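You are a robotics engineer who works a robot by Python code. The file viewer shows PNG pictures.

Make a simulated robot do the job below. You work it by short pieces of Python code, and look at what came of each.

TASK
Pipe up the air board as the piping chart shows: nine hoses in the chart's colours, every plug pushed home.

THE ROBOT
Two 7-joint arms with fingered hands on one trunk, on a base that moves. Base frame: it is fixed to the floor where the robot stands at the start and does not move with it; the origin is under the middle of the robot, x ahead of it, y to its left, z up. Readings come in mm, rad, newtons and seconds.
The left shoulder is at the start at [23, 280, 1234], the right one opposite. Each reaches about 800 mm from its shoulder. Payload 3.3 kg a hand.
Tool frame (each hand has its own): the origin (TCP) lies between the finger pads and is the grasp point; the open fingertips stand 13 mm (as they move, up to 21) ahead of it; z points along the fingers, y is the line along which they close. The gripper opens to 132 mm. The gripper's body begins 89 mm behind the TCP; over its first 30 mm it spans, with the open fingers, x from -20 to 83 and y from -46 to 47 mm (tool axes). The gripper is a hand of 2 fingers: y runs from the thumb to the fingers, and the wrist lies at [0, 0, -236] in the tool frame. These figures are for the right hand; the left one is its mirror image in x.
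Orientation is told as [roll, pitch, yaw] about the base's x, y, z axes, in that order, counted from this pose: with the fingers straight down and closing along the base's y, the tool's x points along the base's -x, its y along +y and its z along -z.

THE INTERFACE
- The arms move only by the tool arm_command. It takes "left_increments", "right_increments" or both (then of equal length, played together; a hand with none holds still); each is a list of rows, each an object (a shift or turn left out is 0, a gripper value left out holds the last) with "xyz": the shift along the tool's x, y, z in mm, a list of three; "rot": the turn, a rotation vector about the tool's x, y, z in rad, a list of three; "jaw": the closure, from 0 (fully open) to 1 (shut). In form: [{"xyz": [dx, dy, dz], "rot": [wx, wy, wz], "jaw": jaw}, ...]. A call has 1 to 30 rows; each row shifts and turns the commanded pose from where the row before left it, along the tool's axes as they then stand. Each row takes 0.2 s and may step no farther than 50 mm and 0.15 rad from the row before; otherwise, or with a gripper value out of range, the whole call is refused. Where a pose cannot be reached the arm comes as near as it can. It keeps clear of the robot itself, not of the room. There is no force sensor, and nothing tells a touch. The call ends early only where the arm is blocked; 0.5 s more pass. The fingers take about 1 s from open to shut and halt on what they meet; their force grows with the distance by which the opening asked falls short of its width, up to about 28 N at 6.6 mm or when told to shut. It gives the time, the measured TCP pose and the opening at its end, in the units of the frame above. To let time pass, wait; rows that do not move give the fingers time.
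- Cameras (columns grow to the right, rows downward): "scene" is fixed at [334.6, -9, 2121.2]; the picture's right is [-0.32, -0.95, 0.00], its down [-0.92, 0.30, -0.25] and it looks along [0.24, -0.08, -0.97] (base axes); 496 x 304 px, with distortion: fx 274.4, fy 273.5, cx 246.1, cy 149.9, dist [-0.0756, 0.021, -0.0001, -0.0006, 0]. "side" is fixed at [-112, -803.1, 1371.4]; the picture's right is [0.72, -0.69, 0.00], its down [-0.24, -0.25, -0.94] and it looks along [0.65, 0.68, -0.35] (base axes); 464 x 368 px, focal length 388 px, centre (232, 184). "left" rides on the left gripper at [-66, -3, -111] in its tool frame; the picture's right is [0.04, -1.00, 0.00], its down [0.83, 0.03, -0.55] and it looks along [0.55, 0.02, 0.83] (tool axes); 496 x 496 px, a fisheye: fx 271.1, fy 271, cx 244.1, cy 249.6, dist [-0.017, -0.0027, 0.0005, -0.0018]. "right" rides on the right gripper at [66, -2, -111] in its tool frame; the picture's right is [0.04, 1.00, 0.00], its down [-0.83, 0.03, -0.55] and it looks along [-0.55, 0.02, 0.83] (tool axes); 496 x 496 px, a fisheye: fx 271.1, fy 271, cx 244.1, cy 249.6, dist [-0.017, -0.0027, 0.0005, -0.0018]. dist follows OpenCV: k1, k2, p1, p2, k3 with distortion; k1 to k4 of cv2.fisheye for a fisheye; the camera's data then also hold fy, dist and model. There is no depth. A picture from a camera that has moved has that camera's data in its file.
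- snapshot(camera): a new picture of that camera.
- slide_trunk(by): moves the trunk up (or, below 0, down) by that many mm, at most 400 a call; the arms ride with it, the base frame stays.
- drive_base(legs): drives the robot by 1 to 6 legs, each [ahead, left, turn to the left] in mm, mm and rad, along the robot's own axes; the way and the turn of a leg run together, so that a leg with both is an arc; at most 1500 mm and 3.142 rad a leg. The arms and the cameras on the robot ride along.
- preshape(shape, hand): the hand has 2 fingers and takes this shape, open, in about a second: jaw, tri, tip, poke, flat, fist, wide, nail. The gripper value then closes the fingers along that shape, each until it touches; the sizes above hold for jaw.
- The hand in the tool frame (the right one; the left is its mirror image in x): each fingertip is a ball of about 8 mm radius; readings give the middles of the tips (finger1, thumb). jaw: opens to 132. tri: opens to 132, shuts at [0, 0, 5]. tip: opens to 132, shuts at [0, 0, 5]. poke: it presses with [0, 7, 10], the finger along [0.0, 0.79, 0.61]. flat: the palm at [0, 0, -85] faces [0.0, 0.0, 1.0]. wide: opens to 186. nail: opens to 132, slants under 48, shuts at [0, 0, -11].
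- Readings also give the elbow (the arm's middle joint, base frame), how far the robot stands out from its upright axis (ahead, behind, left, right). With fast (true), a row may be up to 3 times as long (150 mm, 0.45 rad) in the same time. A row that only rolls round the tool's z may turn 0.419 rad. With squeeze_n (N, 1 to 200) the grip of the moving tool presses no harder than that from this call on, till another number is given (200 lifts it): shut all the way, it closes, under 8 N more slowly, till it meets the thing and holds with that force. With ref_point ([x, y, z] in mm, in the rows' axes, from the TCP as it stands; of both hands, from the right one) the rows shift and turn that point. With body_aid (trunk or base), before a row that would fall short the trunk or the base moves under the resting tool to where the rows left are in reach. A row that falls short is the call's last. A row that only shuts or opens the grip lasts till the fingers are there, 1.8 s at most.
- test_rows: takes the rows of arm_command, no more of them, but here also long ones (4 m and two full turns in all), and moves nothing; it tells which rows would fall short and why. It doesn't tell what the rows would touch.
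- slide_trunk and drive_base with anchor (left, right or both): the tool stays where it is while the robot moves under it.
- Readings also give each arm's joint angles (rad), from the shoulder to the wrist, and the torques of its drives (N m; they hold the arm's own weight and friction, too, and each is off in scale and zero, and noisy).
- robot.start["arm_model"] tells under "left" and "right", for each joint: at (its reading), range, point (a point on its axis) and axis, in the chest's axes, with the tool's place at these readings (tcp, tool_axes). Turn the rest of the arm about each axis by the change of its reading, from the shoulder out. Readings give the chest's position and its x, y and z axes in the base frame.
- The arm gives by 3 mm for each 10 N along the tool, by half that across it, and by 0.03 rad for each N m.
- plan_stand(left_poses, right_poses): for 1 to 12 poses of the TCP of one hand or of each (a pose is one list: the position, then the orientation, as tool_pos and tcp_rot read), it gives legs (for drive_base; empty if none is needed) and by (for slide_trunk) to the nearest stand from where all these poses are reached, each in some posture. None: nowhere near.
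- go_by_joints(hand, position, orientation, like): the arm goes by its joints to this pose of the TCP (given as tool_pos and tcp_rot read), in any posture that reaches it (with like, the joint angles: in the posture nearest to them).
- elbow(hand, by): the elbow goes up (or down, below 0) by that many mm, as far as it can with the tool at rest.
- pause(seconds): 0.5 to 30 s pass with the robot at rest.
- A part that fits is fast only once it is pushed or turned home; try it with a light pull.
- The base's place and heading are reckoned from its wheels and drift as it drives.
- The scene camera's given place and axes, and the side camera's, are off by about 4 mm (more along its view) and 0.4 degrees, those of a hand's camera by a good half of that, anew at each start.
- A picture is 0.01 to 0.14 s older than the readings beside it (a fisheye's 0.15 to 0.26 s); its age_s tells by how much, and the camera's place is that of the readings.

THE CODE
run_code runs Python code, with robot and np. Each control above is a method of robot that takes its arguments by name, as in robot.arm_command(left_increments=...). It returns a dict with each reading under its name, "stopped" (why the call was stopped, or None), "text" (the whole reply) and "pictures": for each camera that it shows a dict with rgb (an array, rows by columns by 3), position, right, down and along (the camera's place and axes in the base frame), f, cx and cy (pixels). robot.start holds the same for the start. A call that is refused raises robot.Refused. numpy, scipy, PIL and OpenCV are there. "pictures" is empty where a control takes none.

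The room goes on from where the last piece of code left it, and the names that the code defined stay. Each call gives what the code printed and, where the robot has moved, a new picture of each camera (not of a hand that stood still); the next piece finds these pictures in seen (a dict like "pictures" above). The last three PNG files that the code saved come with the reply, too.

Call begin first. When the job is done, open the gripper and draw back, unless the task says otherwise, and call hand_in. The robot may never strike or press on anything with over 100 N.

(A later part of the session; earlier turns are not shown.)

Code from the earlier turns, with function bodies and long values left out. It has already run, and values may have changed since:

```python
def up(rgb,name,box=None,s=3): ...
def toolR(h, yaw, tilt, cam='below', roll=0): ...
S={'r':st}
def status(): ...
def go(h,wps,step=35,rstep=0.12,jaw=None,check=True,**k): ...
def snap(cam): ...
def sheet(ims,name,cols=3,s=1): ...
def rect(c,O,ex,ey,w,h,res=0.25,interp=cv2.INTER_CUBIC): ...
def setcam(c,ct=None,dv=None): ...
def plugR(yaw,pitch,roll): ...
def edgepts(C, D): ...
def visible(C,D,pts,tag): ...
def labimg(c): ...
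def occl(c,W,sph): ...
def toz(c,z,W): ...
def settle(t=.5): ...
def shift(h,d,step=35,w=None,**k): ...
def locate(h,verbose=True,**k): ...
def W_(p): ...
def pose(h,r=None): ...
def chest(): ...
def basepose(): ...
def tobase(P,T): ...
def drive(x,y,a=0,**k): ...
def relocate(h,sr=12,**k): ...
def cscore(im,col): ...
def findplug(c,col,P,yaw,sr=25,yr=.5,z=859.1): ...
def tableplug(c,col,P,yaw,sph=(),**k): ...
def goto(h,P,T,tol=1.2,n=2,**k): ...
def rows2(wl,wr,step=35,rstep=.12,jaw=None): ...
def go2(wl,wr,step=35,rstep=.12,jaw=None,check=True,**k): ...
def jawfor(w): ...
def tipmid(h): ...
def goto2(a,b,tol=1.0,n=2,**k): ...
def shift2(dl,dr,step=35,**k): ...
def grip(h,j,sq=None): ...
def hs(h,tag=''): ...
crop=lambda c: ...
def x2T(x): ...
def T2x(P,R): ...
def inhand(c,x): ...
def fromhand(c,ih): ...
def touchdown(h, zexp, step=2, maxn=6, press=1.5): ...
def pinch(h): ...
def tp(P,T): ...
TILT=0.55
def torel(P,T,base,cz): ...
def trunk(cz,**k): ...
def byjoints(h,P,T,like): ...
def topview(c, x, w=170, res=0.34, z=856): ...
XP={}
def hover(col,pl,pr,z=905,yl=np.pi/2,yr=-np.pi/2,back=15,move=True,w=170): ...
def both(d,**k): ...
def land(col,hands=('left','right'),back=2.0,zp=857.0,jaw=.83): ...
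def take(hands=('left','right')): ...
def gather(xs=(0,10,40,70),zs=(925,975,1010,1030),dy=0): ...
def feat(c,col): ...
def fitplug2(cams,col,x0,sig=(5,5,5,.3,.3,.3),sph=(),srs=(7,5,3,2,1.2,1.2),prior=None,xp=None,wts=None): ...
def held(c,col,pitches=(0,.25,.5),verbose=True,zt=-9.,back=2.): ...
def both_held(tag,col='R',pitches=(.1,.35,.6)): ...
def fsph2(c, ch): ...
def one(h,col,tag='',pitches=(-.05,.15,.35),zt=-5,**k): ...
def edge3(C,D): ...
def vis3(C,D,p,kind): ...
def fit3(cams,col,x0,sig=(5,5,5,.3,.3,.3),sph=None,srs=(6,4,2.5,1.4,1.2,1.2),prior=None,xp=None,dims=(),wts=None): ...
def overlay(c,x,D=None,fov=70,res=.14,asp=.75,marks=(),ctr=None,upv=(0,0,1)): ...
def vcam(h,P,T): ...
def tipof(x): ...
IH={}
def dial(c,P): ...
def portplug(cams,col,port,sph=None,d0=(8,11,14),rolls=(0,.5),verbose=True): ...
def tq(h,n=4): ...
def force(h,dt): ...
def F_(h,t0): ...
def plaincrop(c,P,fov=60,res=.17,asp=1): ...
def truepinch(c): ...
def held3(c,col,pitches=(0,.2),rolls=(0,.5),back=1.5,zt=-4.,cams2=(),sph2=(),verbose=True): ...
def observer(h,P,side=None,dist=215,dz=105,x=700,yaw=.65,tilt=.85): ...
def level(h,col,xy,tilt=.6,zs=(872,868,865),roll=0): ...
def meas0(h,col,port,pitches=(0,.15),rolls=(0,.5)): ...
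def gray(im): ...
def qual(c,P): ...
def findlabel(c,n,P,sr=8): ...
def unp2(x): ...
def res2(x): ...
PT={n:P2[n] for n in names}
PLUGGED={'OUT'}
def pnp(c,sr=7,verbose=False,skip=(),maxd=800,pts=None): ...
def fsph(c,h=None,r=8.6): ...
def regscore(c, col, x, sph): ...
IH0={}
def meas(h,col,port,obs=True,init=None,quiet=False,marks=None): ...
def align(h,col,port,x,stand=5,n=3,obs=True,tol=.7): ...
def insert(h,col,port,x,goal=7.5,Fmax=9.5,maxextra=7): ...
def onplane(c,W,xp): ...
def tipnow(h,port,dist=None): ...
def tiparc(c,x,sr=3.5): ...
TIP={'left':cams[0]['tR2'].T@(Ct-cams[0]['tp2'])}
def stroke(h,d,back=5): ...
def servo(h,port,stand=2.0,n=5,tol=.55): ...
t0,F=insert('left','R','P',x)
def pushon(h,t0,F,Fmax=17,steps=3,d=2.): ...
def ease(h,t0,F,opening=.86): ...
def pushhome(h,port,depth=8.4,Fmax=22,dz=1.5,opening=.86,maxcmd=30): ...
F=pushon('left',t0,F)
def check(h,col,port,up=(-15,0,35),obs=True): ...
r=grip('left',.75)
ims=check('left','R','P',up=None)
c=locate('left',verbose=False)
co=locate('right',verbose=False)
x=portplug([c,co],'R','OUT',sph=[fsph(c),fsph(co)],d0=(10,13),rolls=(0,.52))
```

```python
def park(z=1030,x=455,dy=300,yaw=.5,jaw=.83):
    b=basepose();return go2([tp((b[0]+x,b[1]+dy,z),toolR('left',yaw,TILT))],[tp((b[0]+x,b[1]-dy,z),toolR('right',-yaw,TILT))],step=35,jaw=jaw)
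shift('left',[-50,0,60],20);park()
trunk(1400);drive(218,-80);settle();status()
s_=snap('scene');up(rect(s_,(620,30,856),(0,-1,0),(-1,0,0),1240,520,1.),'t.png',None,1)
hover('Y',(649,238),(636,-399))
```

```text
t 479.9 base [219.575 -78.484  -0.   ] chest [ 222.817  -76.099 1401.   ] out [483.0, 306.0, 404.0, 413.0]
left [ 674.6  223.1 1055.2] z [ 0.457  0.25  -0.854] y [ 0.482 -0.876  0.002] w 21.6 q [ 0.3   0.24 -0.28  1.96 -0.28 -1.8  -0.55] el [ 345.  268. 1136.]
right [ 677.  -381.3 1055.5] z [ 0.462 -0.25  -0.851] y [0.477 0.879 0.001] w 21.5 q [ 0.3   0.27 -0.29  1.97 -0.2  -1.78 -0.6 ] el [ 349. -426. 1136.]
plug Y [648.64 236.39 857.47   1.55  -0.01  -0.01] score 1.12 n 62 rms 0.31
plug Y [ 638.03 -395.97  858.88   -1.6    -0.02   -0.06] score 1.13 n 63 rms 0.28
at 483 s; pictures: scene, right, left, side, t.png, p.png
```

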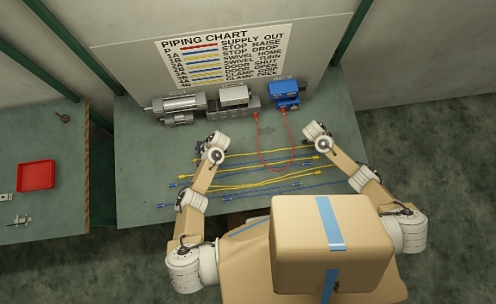

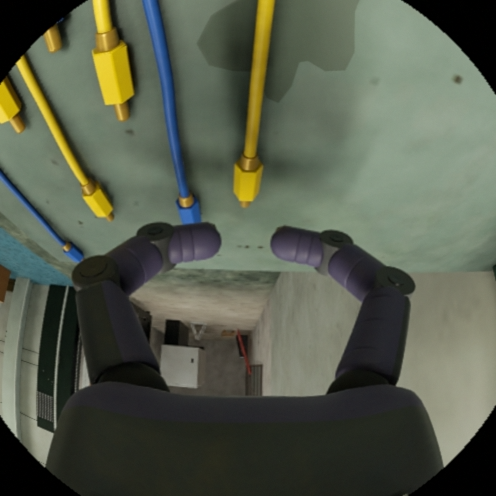

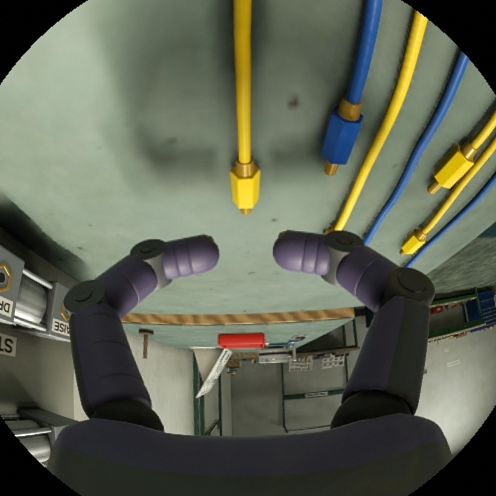

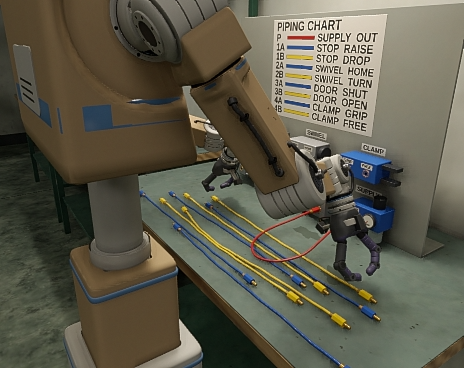

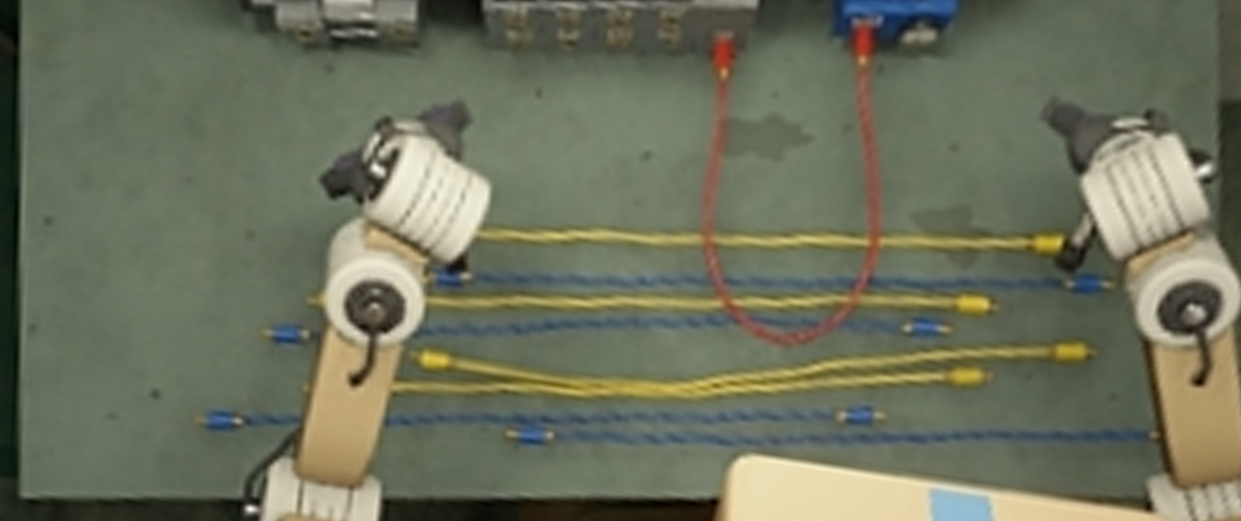

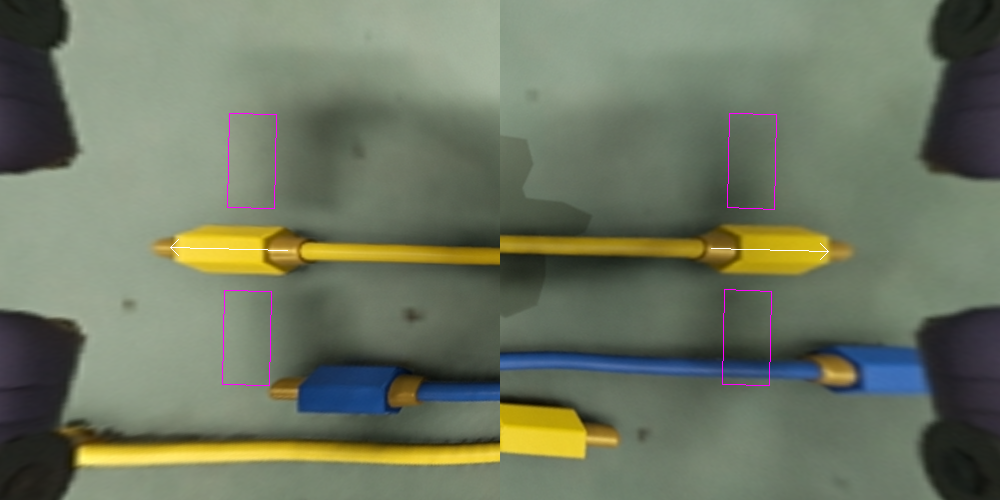

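```python
for h in XP: XP[h][2]=859.1
ims=land('Y',back=1.5);ims+=take();sheet(ims,'p.png',2,2)
```

```text
left refit [-0.84  0.17 -1.93  0.  ] 57 0.33
right refit [-0.32  0.02 -0.72  0.  ] 56 0.25
left pinch [647.5 236.1 858.5] err [-0.3  1.  -0.6]
right pinch [ 638.3 -395.2  859.2] err [ 0.5 -0.7  0.1]
landed [647.6 241.8 849.1] w 23.4 tips [[-0.2, 18.9, -11.3], [0.1, -19.5, -12.2]] d 38.4
landed [ 638.2 -400.8  849.8] w 22.6 tips [[-0.5, 19.0, -11.6], [0.4, -20.7, -11.7]] d 39.7
shut [647.6 241.6 848.5] w 13.6 tips [[0.6, 13.1, -11.4], [0.5, -15.3, -12.1]] d 28.4
shut [ 636.9 -399.1  849.8] w 12.6 tips [[0.4, 11.4, -12.2], [-0.2, -16.4, -13.2]] d 27.8
lifted [646.1 242.1 874.3] w 9.4 tips [[0.4, 11.5, -11.4], [0.7, -15.4, -11.0]] d 26.9
lifted [ 637.4 -398.8  873.6] w 8.5 tips [[0.0, 10.4, -10.8], [0.2, -14.5, -11.4]] d 24.9
at 492 s; pictures: scene, right, left, side, p.png
```

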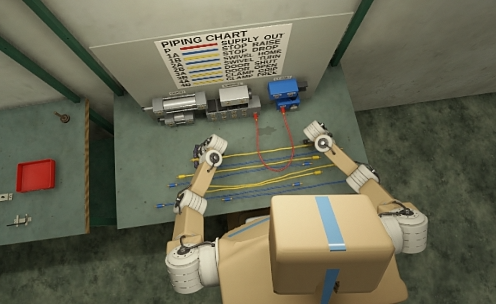

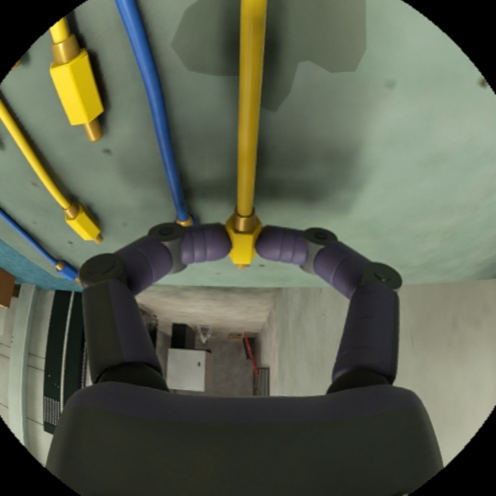

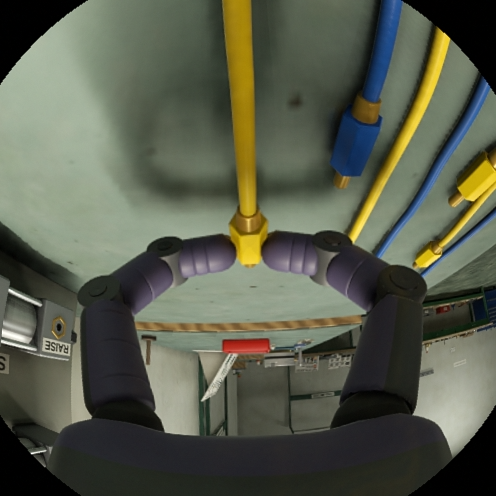

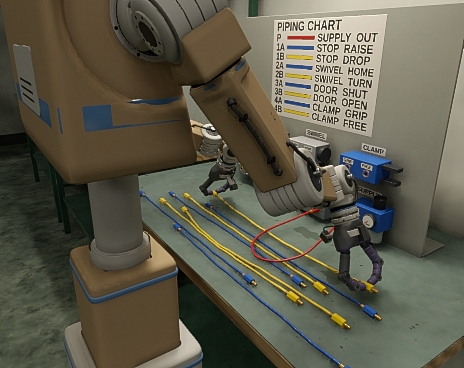

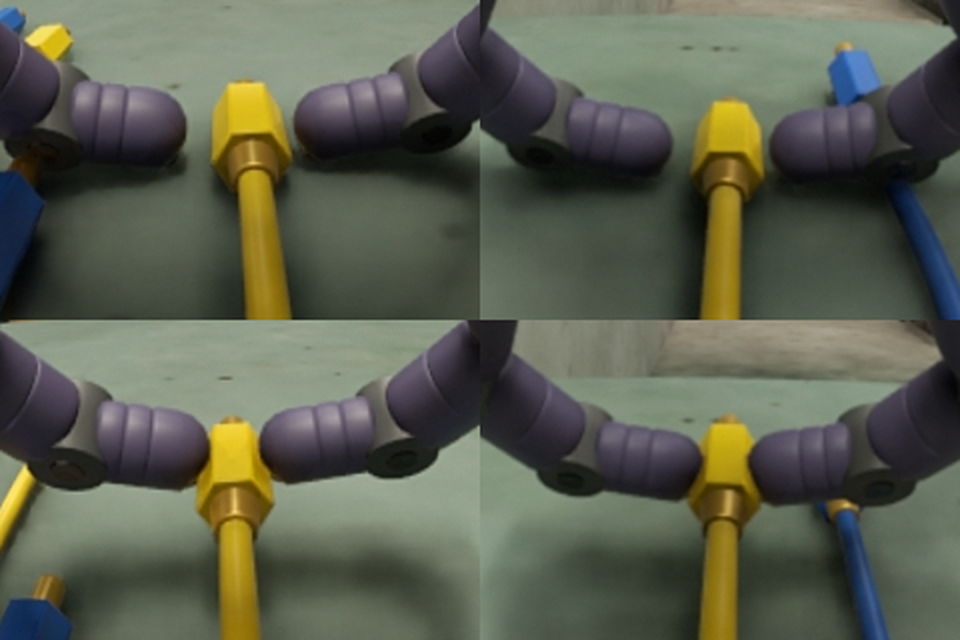

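```python
shift2([0,-2,18],[0,2,18],10)
drive(60,-80);settle()
s_=snap('side');ims=[s_['rgb'][120:368,100:464]]
shift2([0,-4,50],[0,4,50],20);settle()
s_=snap('side');ims.append(s_['rgb'][120:368,100:464]);sheet(ims,'p.png',2,1.8);status()
```

```text
t 497.1 base [ 66.078 -76.341   0.011] chest [  70.92   -77.941 1400.9  ] out [493.0, 305.0, 398.0, 404.0]
left [492.1 234.8 941.5] z [ 0.018  0.526 -0.85 ] y [ 1.    -0.026  0.005] w 8.1 q [ 0.55  0.21 -0.74  1.27  0.06 -1.86  0.43] el [ 249.  250. 1165.]
right [ 484.3 -394.1  941.4] z [-0.008 -0.518 -0.856] y [ 1.    -0.026  0.006] w 7.8 q [ 0.52  0.24 -0.73  1.32  0.12 -1.9   0.42] el [ 245. -409. 1162.]
at 497 s; pictures: scene, right, left, side, p.png
```

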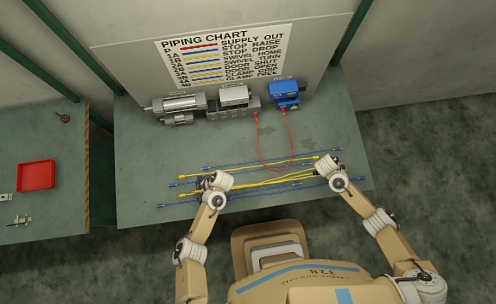

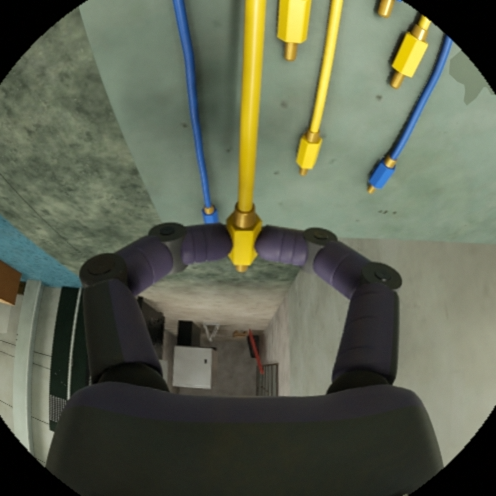

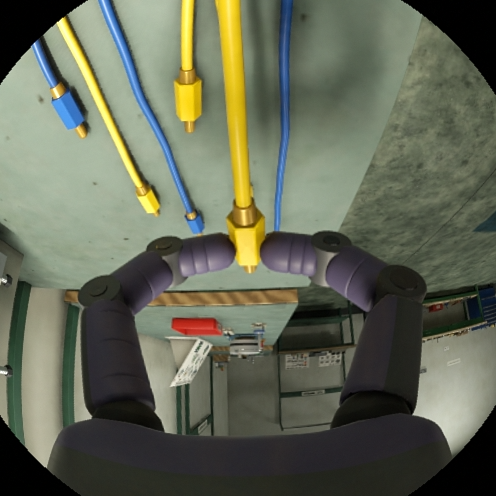

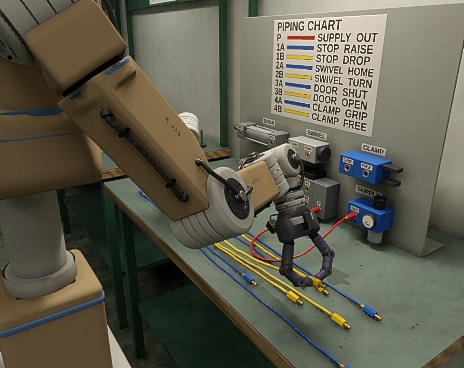

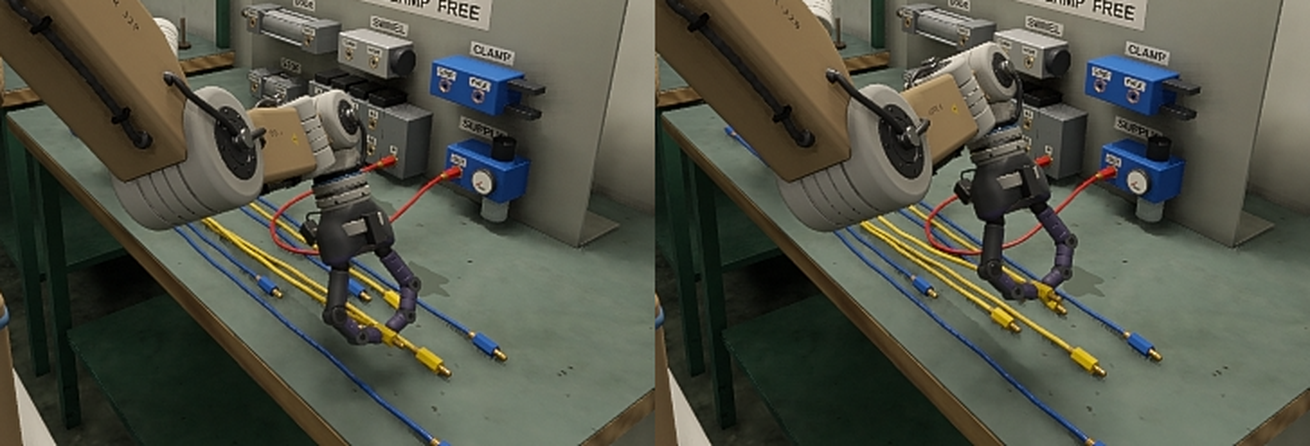

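```python
gather(xs=(0,5,25,45),zs=(975,1015,1040,1050))
trunk(1340,anchor='both');drive(195,-205);settle();status()
c=relocate('left')
go2([tp((760,0,960),toolR('left',0,.55))],[observer('right',PT['4B'],dz=125,dist=230)],step=25)
def level(h,col,xy,tilt=.5,zs=(872,868,865,863),yaw=0):
    T=toolR(h,yaw,tilt);go(h,[tp((xy[0],xy[1],895),T)],step=12);ims=[];last=.4
    for z in zs:
        go(h,[tp((xy[0],xy[1],z),T)],step=3,check=False);c=locate(h,verbose=False);x=held3(c,col,(max(last-.35,0),max(last-.15,.1),last+.05),zt=-1 if h=='left' else -3.5);last=x[4];ims.append(overlay(c,x,fov=50,res=.15,asp=1))
        if x[4]<.07: break
    return ims
ims=level('left','Y',(778,2));sheet(ims,'p.png',4)
```

```text
t 505.0 base [ 190.099 -207.065    0.001] chest [ 194.011 -206.796 1340.9  ] out [485.0, 311.0, 336.0, 334.0]
left [ 663.8  -16.8 1043.9] z [ 0.522  0.002 -0.853] y [ 0.003 -1.     0.   ] w 5.9 q [ 0.37 -0.07 -0.17  1.97 -0.42 -1.82 -1.01] el [ 334.   50. 1081.]
right [ 659.7 -397.4 1041.1] z [ 0.526 -0.003 -0.85 ] y [ 0.004  1.    -0.001] w 7.3 q [ 0.35 -0.04 -0.2   2.   -0.36 -1.83 -1.03] el [ 334. -466. 1077.]
pnp ['LTURN', 'TURN', 'LDROP', 'FREE', 'LOUT', 'LP', 'LHOME', 'HOME', '2A', '3A', 'L1B', '1B', 'L2B', '2B', 'L3B', '3B', 'L1A', '1A'] dp [ 1.4   1.73 -0.44] dr [ 0.2 -2.9  5.8] rms 0.07
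obs px [335. 180.]
left pinch [776.9   4.3 872.4] plug [776.4    5.22 862.69   0.01   0.35   0.53] inhand [-3.4 -1.9 -1.3] good 42 alt [(42, 0.35), (42, 0.35), (34, 0.38)] w 5.5
left pinch [779.2   1.1 868.2] plug [776.19   2.6  859.56  -0.     0.03   0.51] inhand [-4.5 -1.8 -2.9] good 41 alt [(40, 0.03), (39, 0.05), (39, 0.03)] w 5.4
at 515 s; pictures: scene, right, left, side, p.png
```

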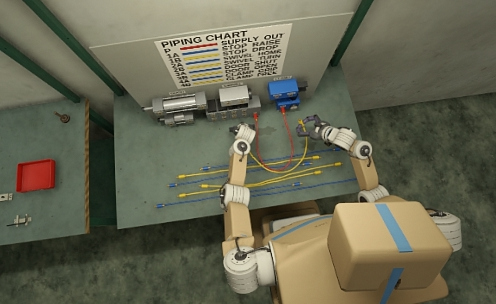

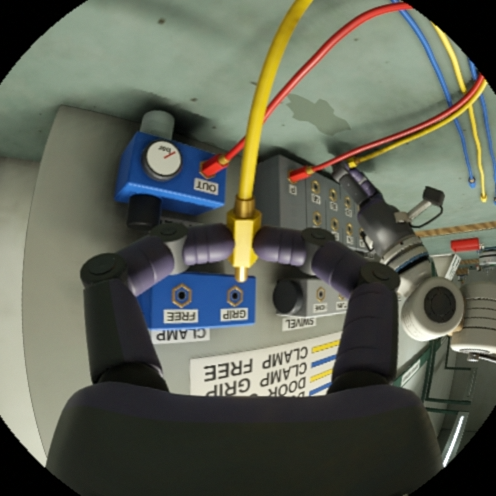

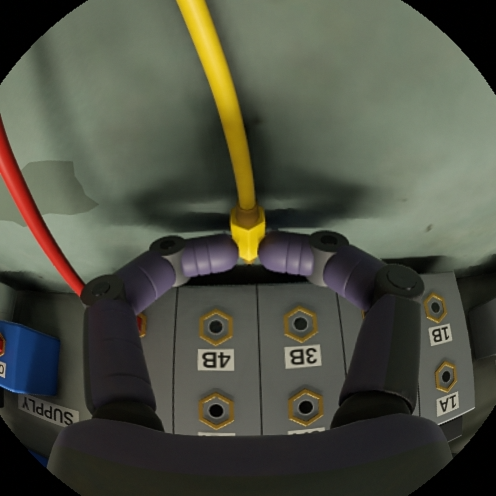

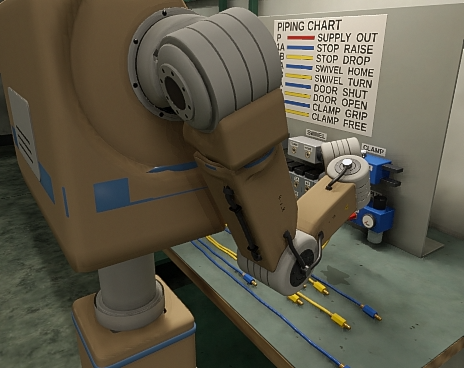

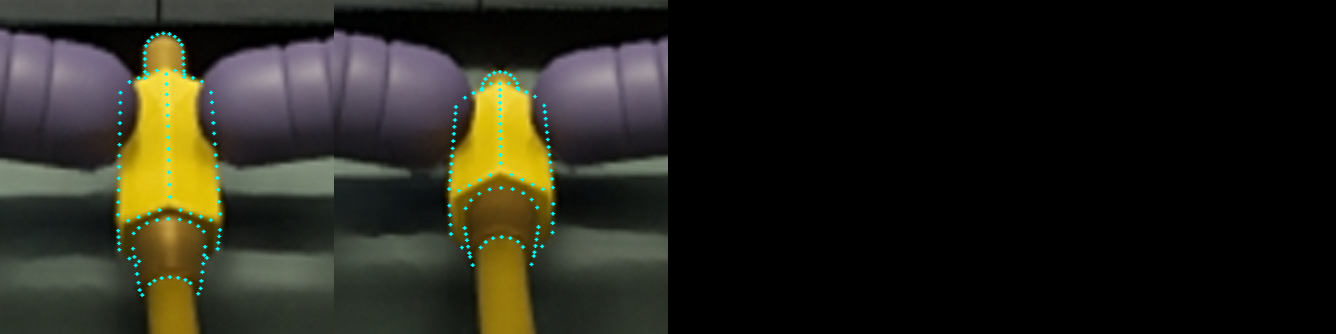

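```python
def approach(h,col,port,tilt=.5,stand=14,roll=0,yaw=0,obs=True,via=None):
    T=toolR(h,yaw,tilt,roll=roll);p=pinch(h);P,Rp=IH[h];tipT=P+Rp[:,0]*27.2
    tgt=(PT[port]-[stand,0,0]-T@tipT,T)
    go(h,(via or [])+[(np.r_[pose(h)[0][:2]*.7+tgt[0][:2]*.3,tgt[0][2]],None),tgt],step=8,rstep=.04,check=False)
    IH0[h]=IH[h];x,cams,ims=meas(h,col,port,obs=obs)
    shift(h,PT[port]-[6,0,0]-tipof(x),5);x,cams,ims=meas(h,col,port,obs=obs)
    Cc,q,o=tiparc(cams[0],x,2.5);print('arc',(Cc+[3,0,0]-PT[port]).round(1),'q %.0f'%q)
    TIP[h]=cams[0]['tR2'].T@((Cc if q>15 else tipof(x)-plugR(*x[3:6])[:,0]*3)-cams[0]['tp2'])
    pad=np.zeros_like(ims[0]);pad[:o.shape[0],:o.shape[1]]=o
    return x,ims+[pad]
x,ims=approach('left','Y','4B');sheet(ims,'p.png',3)
```

```text
left tip-port [-17.4  -0.2  -1. ] yaw 0.01 pitch 0.02 roll 0.52 inhand [-4.3 -2.  -3.9] good 32 alt [(30, 0.02), (30, 0.02)] depth -0.2 (score 37) marks [9, 7] w 5.7
left tip-port [-6.9  1.5  2.5] yaw 0.01 pitch 0.05 roll 0.60 inhand [-4.4 -2.  -5.3] good 36 alt [(28, 0.06), (26, 0.05)] depth 1.5 (score 35) marks [7, 7] w 5.7
arc [-7.3  1.1  1.4] q 38
at 520 s; pictures: scene, left, side, p.png
```

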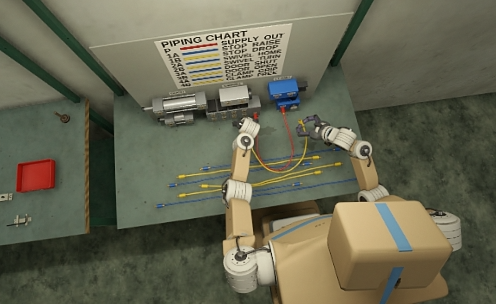

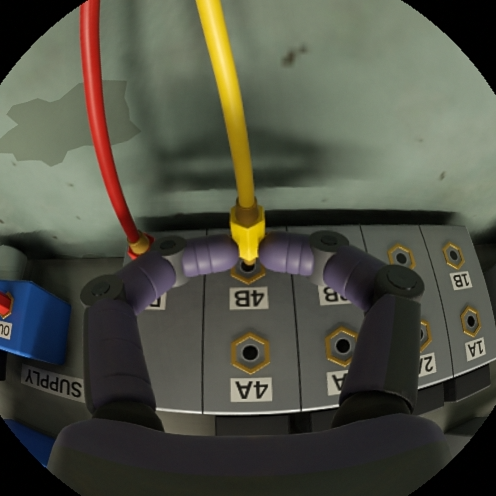

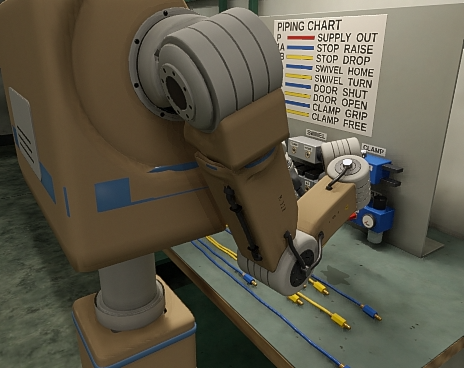

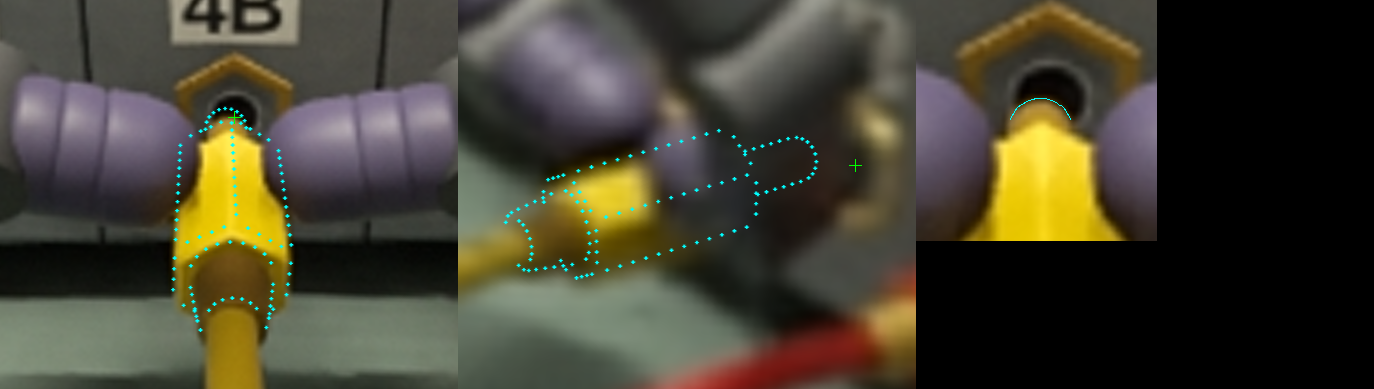

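```python
def engage(h,col,port,tries=3,goal=8.,Fmax=11):
    ims=[]
    for k in range(tries):
        e,o=servo(h,port,n=4);ims.append(o)
        t0=np.array(S['r'][h+'_joint torques']);p0=pinch(h);d0=e[0];cmd=0;F=np.zeros(3);miss=False
        while cmd<goal-d0+7:
            dep=d0+(pinch(h)-p0)[0];d=max(2.,min(3,-dep+.5));lat=np.clip(-F[1:]/[3,4],-.7,.7)*(np.abs(F[1:])>1.2)*(dep>3)
            shift(h,[d,*lat],1.5);cmd+=d;settle();F=F_(h,t0);dp=pinch(h)-p0;dep=d0+dp[0]
            print(' cmd %.1f depth~%.1f'%(cmd,dep),dp[1:].round(1),'F',F.round(1),'w',S['r'][h+'_gripper_width'])
            if F[0]>6.5 and dep<2.8: miss=True;break
            if F[0]>Fmax or dep>goal: break
        c=locate(h,verbose=False,skip=(port,))
        if not miss: ims.append(plaincrop(c,PT[port]-[10,0,0],48,.2));return True,t0,F,ims
        W=c['tp2']+c['tR2']@TIP[h];x=fromhand(c,IH[h]);x[:3]+=W-(tipof(x)-plugR(*x[3:6])[:,0]*3)
        Cc,q,o=tiparc(c,x,3.);Ct=onplane(c,Cc,PT[port][0]-2.8);print(' MISS: touch says',(Ct-PT[port]).round(1),'predicted',(W-PT[port]).round(1),'q %.0f'%q);ims.append(o)
        TIP[h]=c['tR2'].T@(Ct-c['tp2']);shift(h,[-F[0]/2.6-3,0,0],3)
    return False,t0,F,ims
ok,t0,F,ims=engage('left','Y','4B');print(ok);sheet([m[:240,:240] for m in ims],'p.png',len(ims),1.3)
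```

```text
tip [-7.3  1.1  1.4] q 31 marks 7
  tip [-2.4 -1.9  0.6] q 30 marks 8
  tip [-1.7  0.7 -0.6] q 32 marks 7
  tip [-1.8 -0.  -0.4] q 34 marks 7
 cmd 2.3 depth~-1.2 [-0.2  1.4] F [-0.6 -0.   0.6] w 5.5
 cmd 4.3 depth~0.9 [0.1 0.5] F [0.4 2.  0.7] w 4.6
 cmd 6.3 depth~2.3 [1.1 2.8] F [ 3.2  1.  -0.6] w 4.5
 cmd 8.3 depth~3.2 [-0.8  0.5] F [ 9.8 -1.  -2.7] w 5.3
 cmd 10.3 depth~5.3 [0.7 2.7] F [ 8.  -1.4 -1.5] w 5.6
 cmd 12.3 depth~6.9 [1.9 1.9] F [12.8 -0.9 -0.5] w 6.0
True
at 535 s; pictures: scene, left, side, p.png
```

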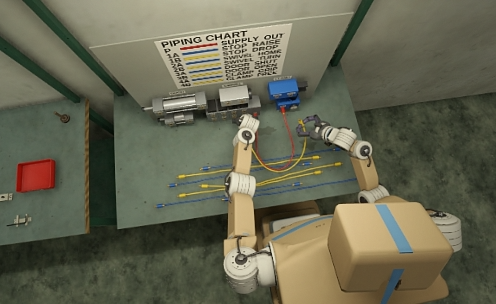

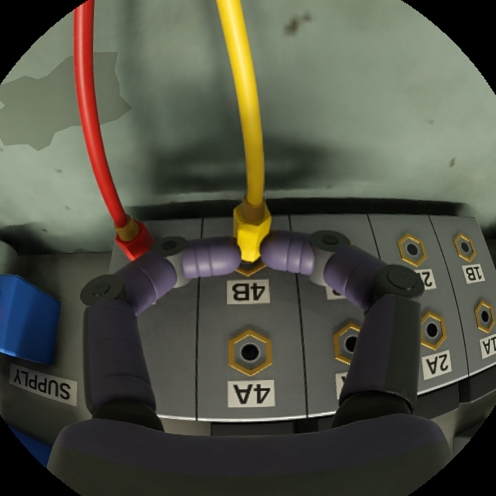

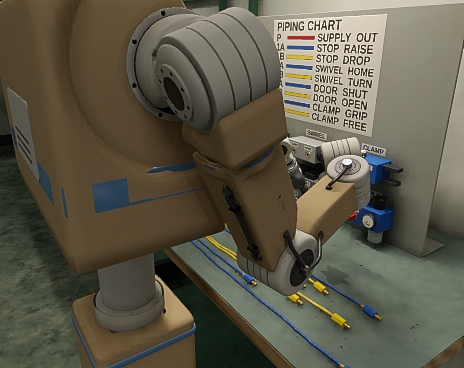

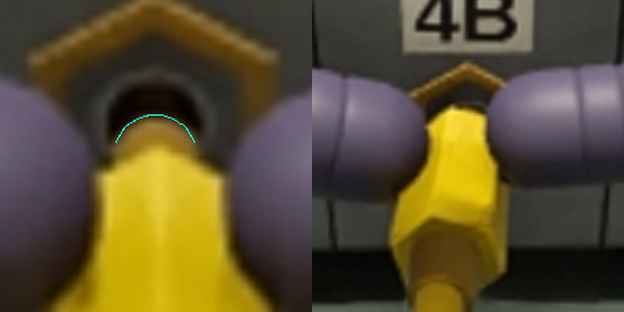

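```python
shift('left',[-3.5,0,0],2);settle();print(F_('left',t0).round(1))
x,cams,ims=meas('left','Y','4B',init=0)
sheet(ims+[plaincrop(k,x[:3]+[6,0,0],64,.14,.85) for k in cams],'p.png',2,1.2)
```

```text
[1.9 1.1 0.5]
left tip-port [5.2 0.9 0.1] yaw -0.06 pitch 0.04 roll 0.16 inhand [-7.1 -3.2 -5. ] good 32 alt [(25, 0.27), (25, -0.03)] depth -4.0 (score 41) marks [7, 7] w 3.6
at 537 s; pictures: scene, side, p.png
```

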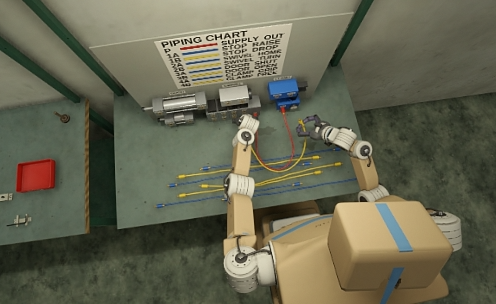

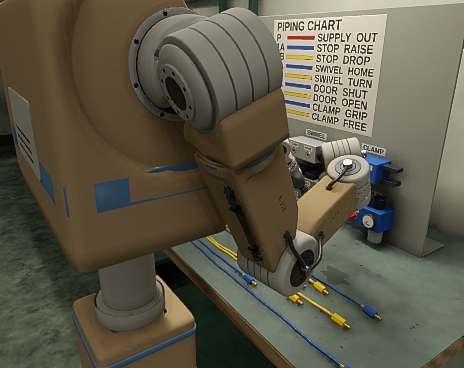

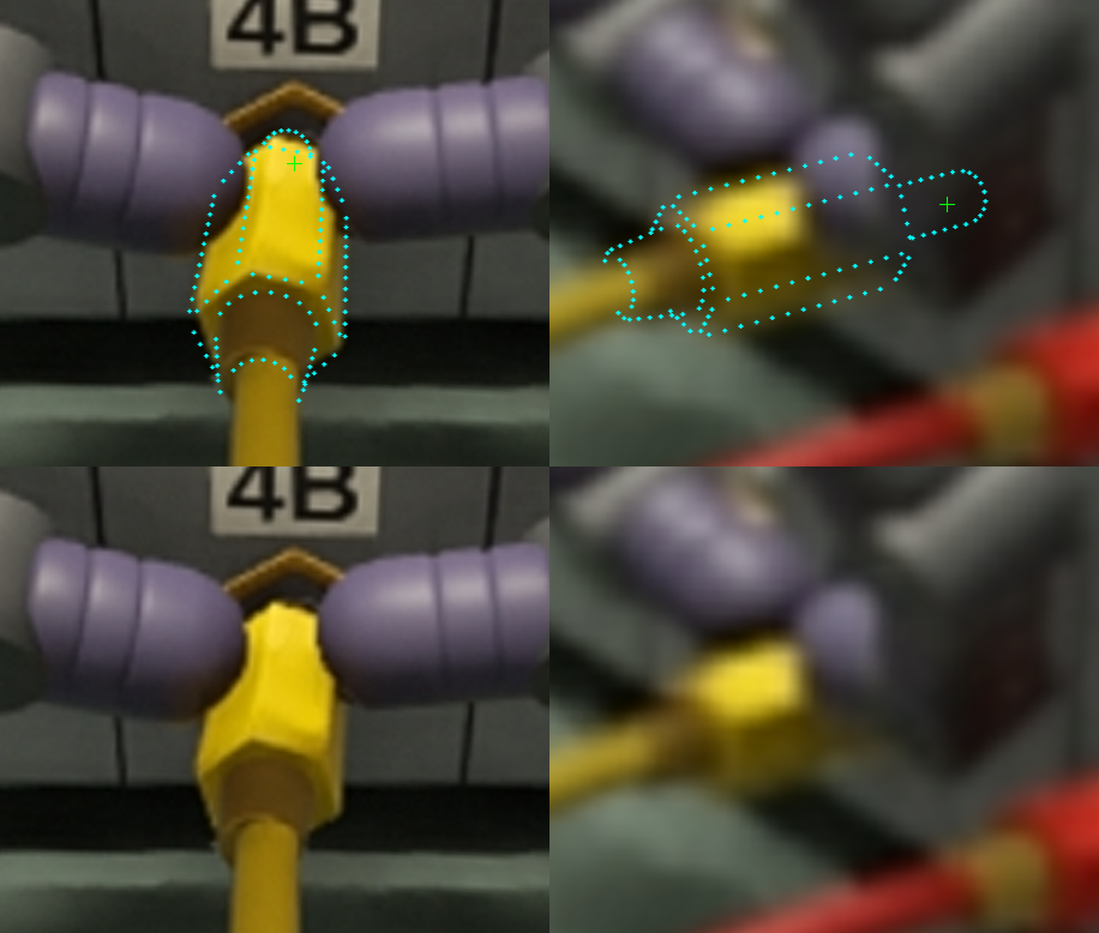

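```python
def F_(h,t0):
    F=force(h,np.array(S['r'][h+'_joint torques'])-t0)
    return F+F[0]*(np.array([0,.05,.15]) if h=='left' else np.array([0,.05,-.22]))
shift('left',[0,-1.5,-1.5],2);settle();F=F_('left',t0);print(F.round(1))
F=pushon('left',t0,F,Fmax=9,steps=3,d=1.5)
x,cams,ims=meas('left','Y','4B')
sheet(ims,'p.png',2,1.2)
```

```text
[ 2.5 -0.  -2.4]
 more [ 0.4  0.5 -2.5] F [ 7.4 -0.5 -2.8] w 3.6
 more [ 0.5  0.5 -2.5] F [ 8.9  0.9 -1.3] w 3.6
 more [ 0.6  0.4 -2.6] F [12.3  0.4 -1.6] w 3.9
left tip-port [13.1 -1.7 -4.9] yaw -0.06 pitch -0.05 roll 0.24 inhand [-1.7 -2.2  0.3] good 26 alt [(21, -0.03), (19, 0.08)] depth 1.5 (score 24) marks [8, 7] w 4.0
at 542 s; pictures: scene, side, p.png
```

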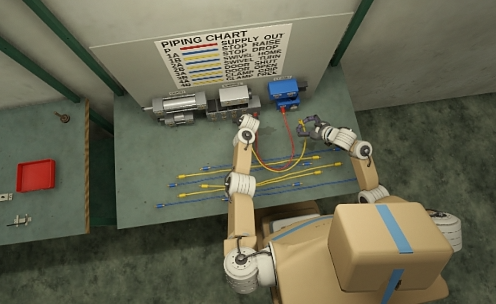

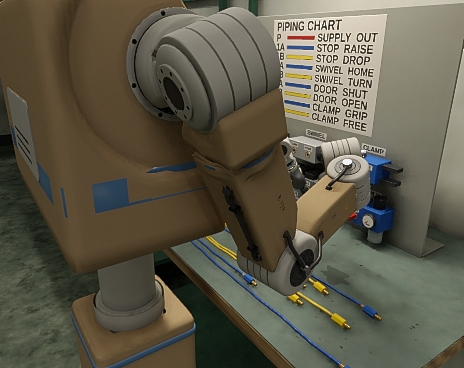

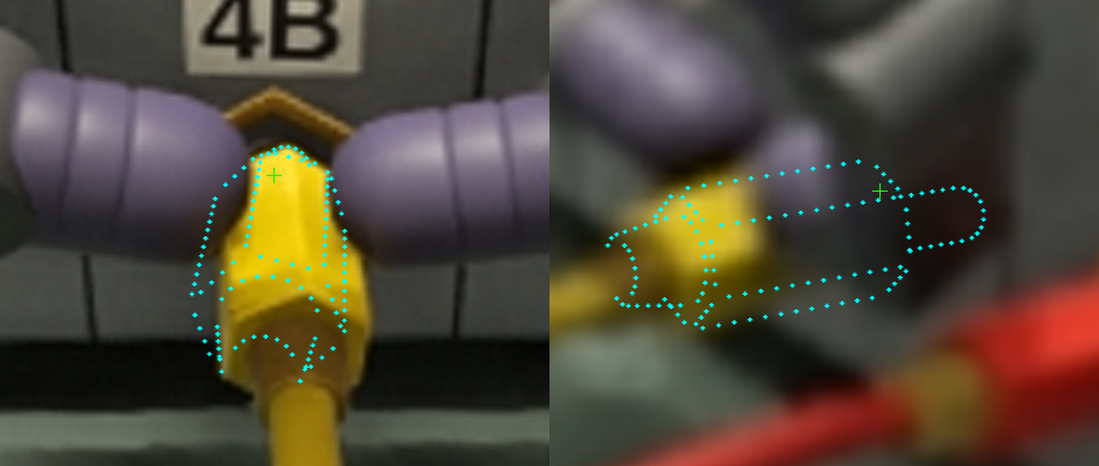

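```python
shift('left',[-4,0,1],2);shift('left',[-14,0,0],3);settle();hs('left')
T=toolR('left',0,.5)
go('left',[tp((772,0,888),T),tp((770,4,868),T)],step=5,check=False);settle();hs('left')
ims=[crop(snap('left'))]
grip('left',.83);settle();hs('left')
c=setcam(snap('left'));XP['left']=tableplug(c,'Y',pinch('left')[:2],0,sph=fsph(c),sr=12)
ims+=[crop(c)];sheet(ims,'p.png',2,2.5);up(overlay(c,XP['left']),'q.png',None,1)
```

```text
[796.9 -19.3 890.4] w 5.1 tips [[-0.1, 11.3, -9.8], [-0.1, -12.8, -10.1]] d 24.1
 [776.1   5.1 859.1] w 5.6 tips [[0.4, 10.6, -11.7], [-1.0, -13.0, -11.4]] d 23.6
 [775.2   3.6 857.7] w 20.7 tips [[0.4, 18.8, -11.0], [-1.0, -19.9, -10.8]] d 38.7
plug Y [769.96  10.32 859.07   0.04  -0.04  -0.26] score 1.05 n 50 rms 0.51
at 550 s; pictures: scene, left, side, p.png, q.png
```

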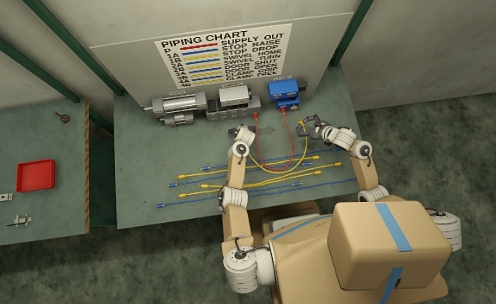

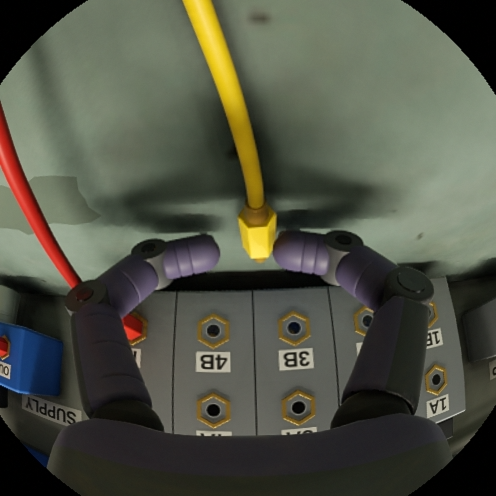

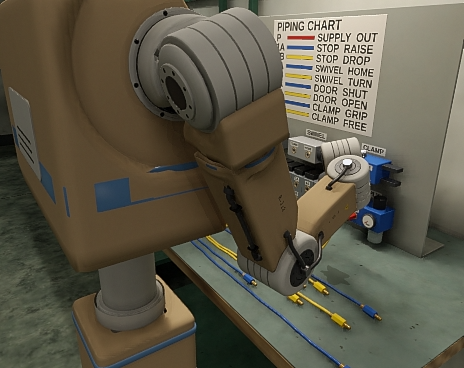

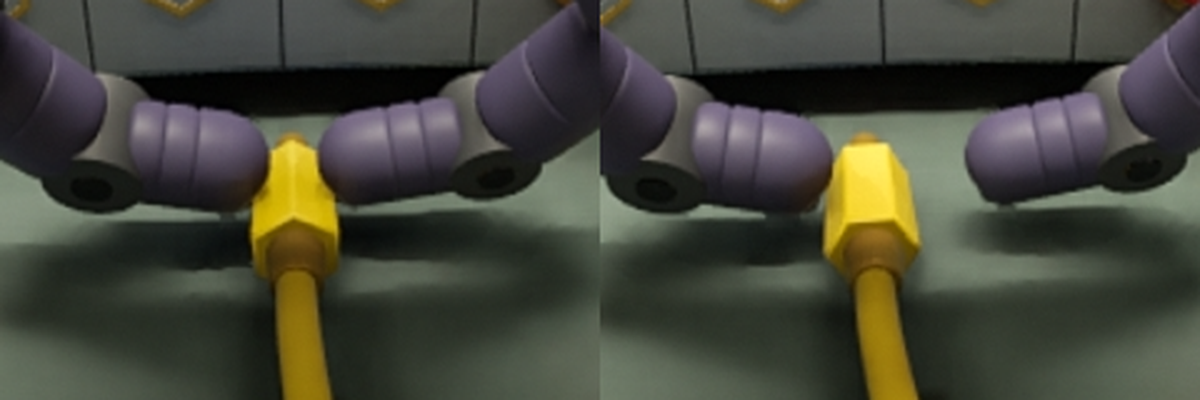

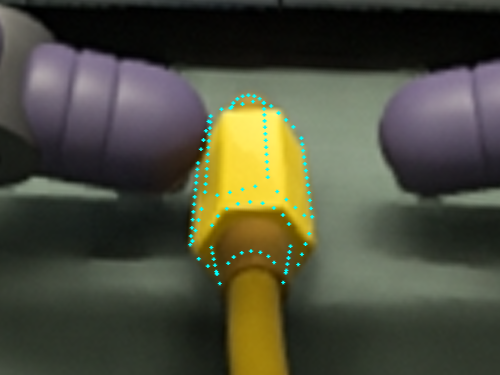

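```python
T=toolR('left',0,.48)
go('left',[tp((764,6,864),T),tp((764,6,857),T)],step=3,check=False);settle()
ims=[crop(snap('left'))]+take(('left',))
c=locate('left',verbose=False);held3(c,'Y',(0,.15),zt=-8)
x,im2=approach('left','Y','4B',tilt=.46);sheet(im2,'p.png',3);sheet(ims,'q.png',2,2)
```

```text
landed [769.8   7.5 849.5] w 21.4 tips [[0.4, 18.8, -11.0], [-0.4, -19.9, -11.7]] d 38.7
shut [772.8   7.5 848.5] w 14.1 tips [[0.4, 13.4, -11.8], [-0.3, -14.8, -12.5]] d 28.2
lifted [769.1   5.5 874.4] w 8.8 tips [[-0.1, 11.7, -10.2], [0.6, -14.1, -10.4]] d 25.8
left pinch [763.9   5.5 884.1] plug [764.74   6.72 885.15   0.02   0.05  -0.06] inhand [  2.1  -1.6 -10.2] good 39 alt [(39, 0.05), (35, 0.06), (33, 0.06)] w 8.8
left tip-port [-12.2  -0.9   0. ] yaw 0.03 pitch 0.04 roll 0.06 inhand [ 3.7 -1.6 -8. ] good 31 alt [(29, 0.08), (28, 0.07)] depth 3.0 (score 27) marks [9, 7] w 8.7
left tip-port [-9.   0.1  5.9] yaw 0.01 pitch 0.20 roll -0.10 inhand [  2.8  -1.3 -10.6] good 31 alt [(28, 0.09), (27, 0.22)] depth -2.0 (score 34) marks [9, 7] w 8.7
arc [-9.9 -0.   2.9] q 17
at 561 s; pictures: scene, left, side, p.png, q.png
```

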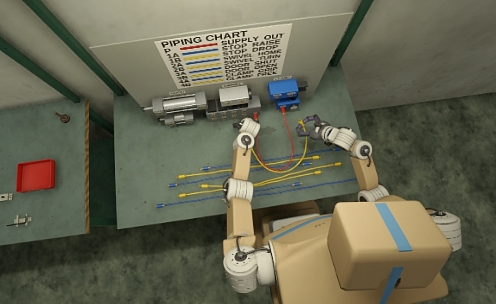

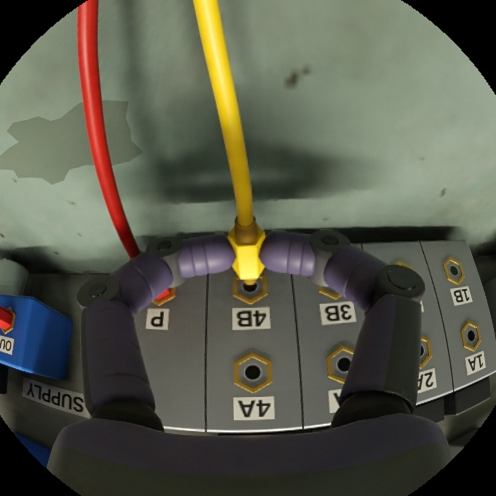

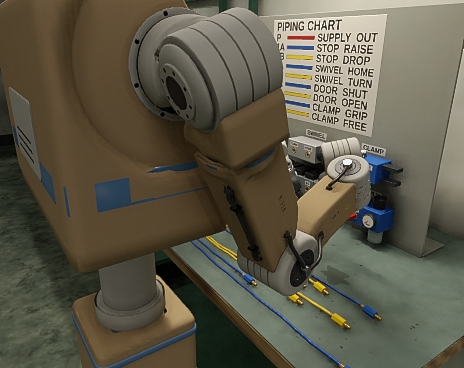

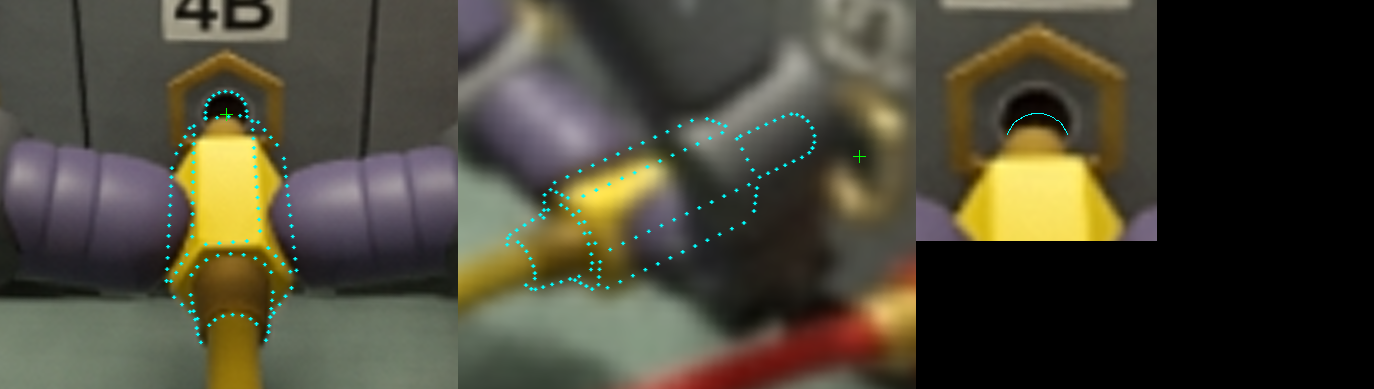

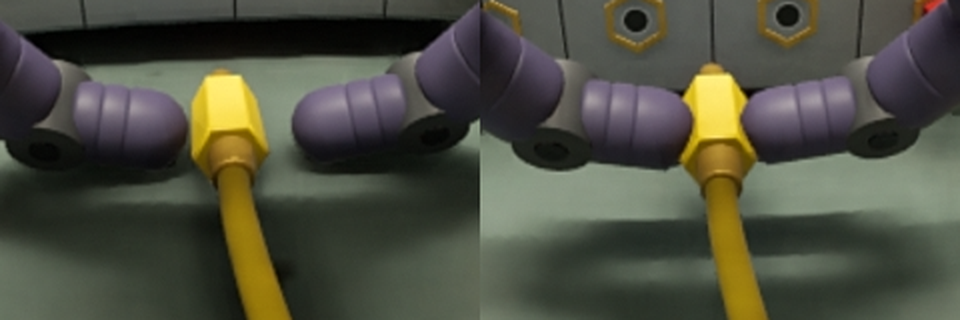

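```python
def settip(h,port,sr=4):
    c=locate(h,verbose=False,skip=(port,));x=fromhand(c,IH[h]);Cc,q,o=tiparc(c,x,sr)
    print('model tip',(tipof(x)-PT[port]).round(1),'arc',(Cc+[3,0,0]-PT[port]).round(1),'q %.0f'%q,'pitch %.2f yaw %.2f'%(x[4],x[3]));TIP[h]=c['tR2'].T@(Cc-c['tp2']);return o
def approach(h,col,port,tilt=.46,stand=6,roll=0,yaw=0,via=None):
    T=toolR(h,yaw,tilt,roll=roll);P,Rp=IH[h];tipT=P+Rp[:,0]*27.2
    tgt=(PT[port]-[stand+8,0,0]-T@tipT,T)
    go(h,(via or [])+[(np.r_[pose(h)[0][:2]*.7+tgt[0][:2]*.3,tgt[0][2]],None),tgt],step=8,rstep=.04,check=False)
    c=locate(h,verbose=False,skip=(port,));shift(h,PT[port]-[stand,0,0]-tipof(fromhand(c,IH[h])),3)
    return settip(h,port)
c=locate('left',verbose=False);R=c['tR2'];IH['left']=(np.array([2.6,-1.6,-9.5]),R.T@plugR(.02,.04,0))
o=settip('left','4B')
ok,t0,F,ims=engage('left','Y','4B',Fmax=10);print(ok);sheet([o]+[m[:240,:240] for m in ims],'p.png',len(ims)+1,1.3)
```

```text
model tip [-8.1  0.5  0.6] arc [-7.8  0.4  1. ] q 36 pitch 0.04 yaw 0.02
  tip [-7.8  0.3  1.1] q 38 marks 9
  tip [-1.5  1.3  0.1] q 38 marks 9
  tip [-0.9 -1.  -0.8] q 43 marks 10
  tip [-0.4  0.1  0.5] q 36 marks 9
  tip [-3.3 -0.7  0.9] q 45 marks 9
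 cmd 3.0 depth~-0.5 [0.2 0.4] F [-0.  -0.1  0.2] w 8.4
 cmd 5.0 depth~0.7 [ 0.8 -0.2] F [ 0.8 -0.7  0.4] w 8.5
 cmd 7.0 depth~3.2 [ 1.1 -0.8] F [ 4.9 -0.7  1.7] w 8.1
 cmd 9.0 depth~3.3 [ 1.4 -1.1] F [ 7.4 -0.5  2.6] w 7.7
 cmd 11.0 depth~3.7 [ 1.5 -1.5] F [10.6 -0.3  3. ] w 7.7
True
at 577 s; pictures: scene, left, side, p.png
```

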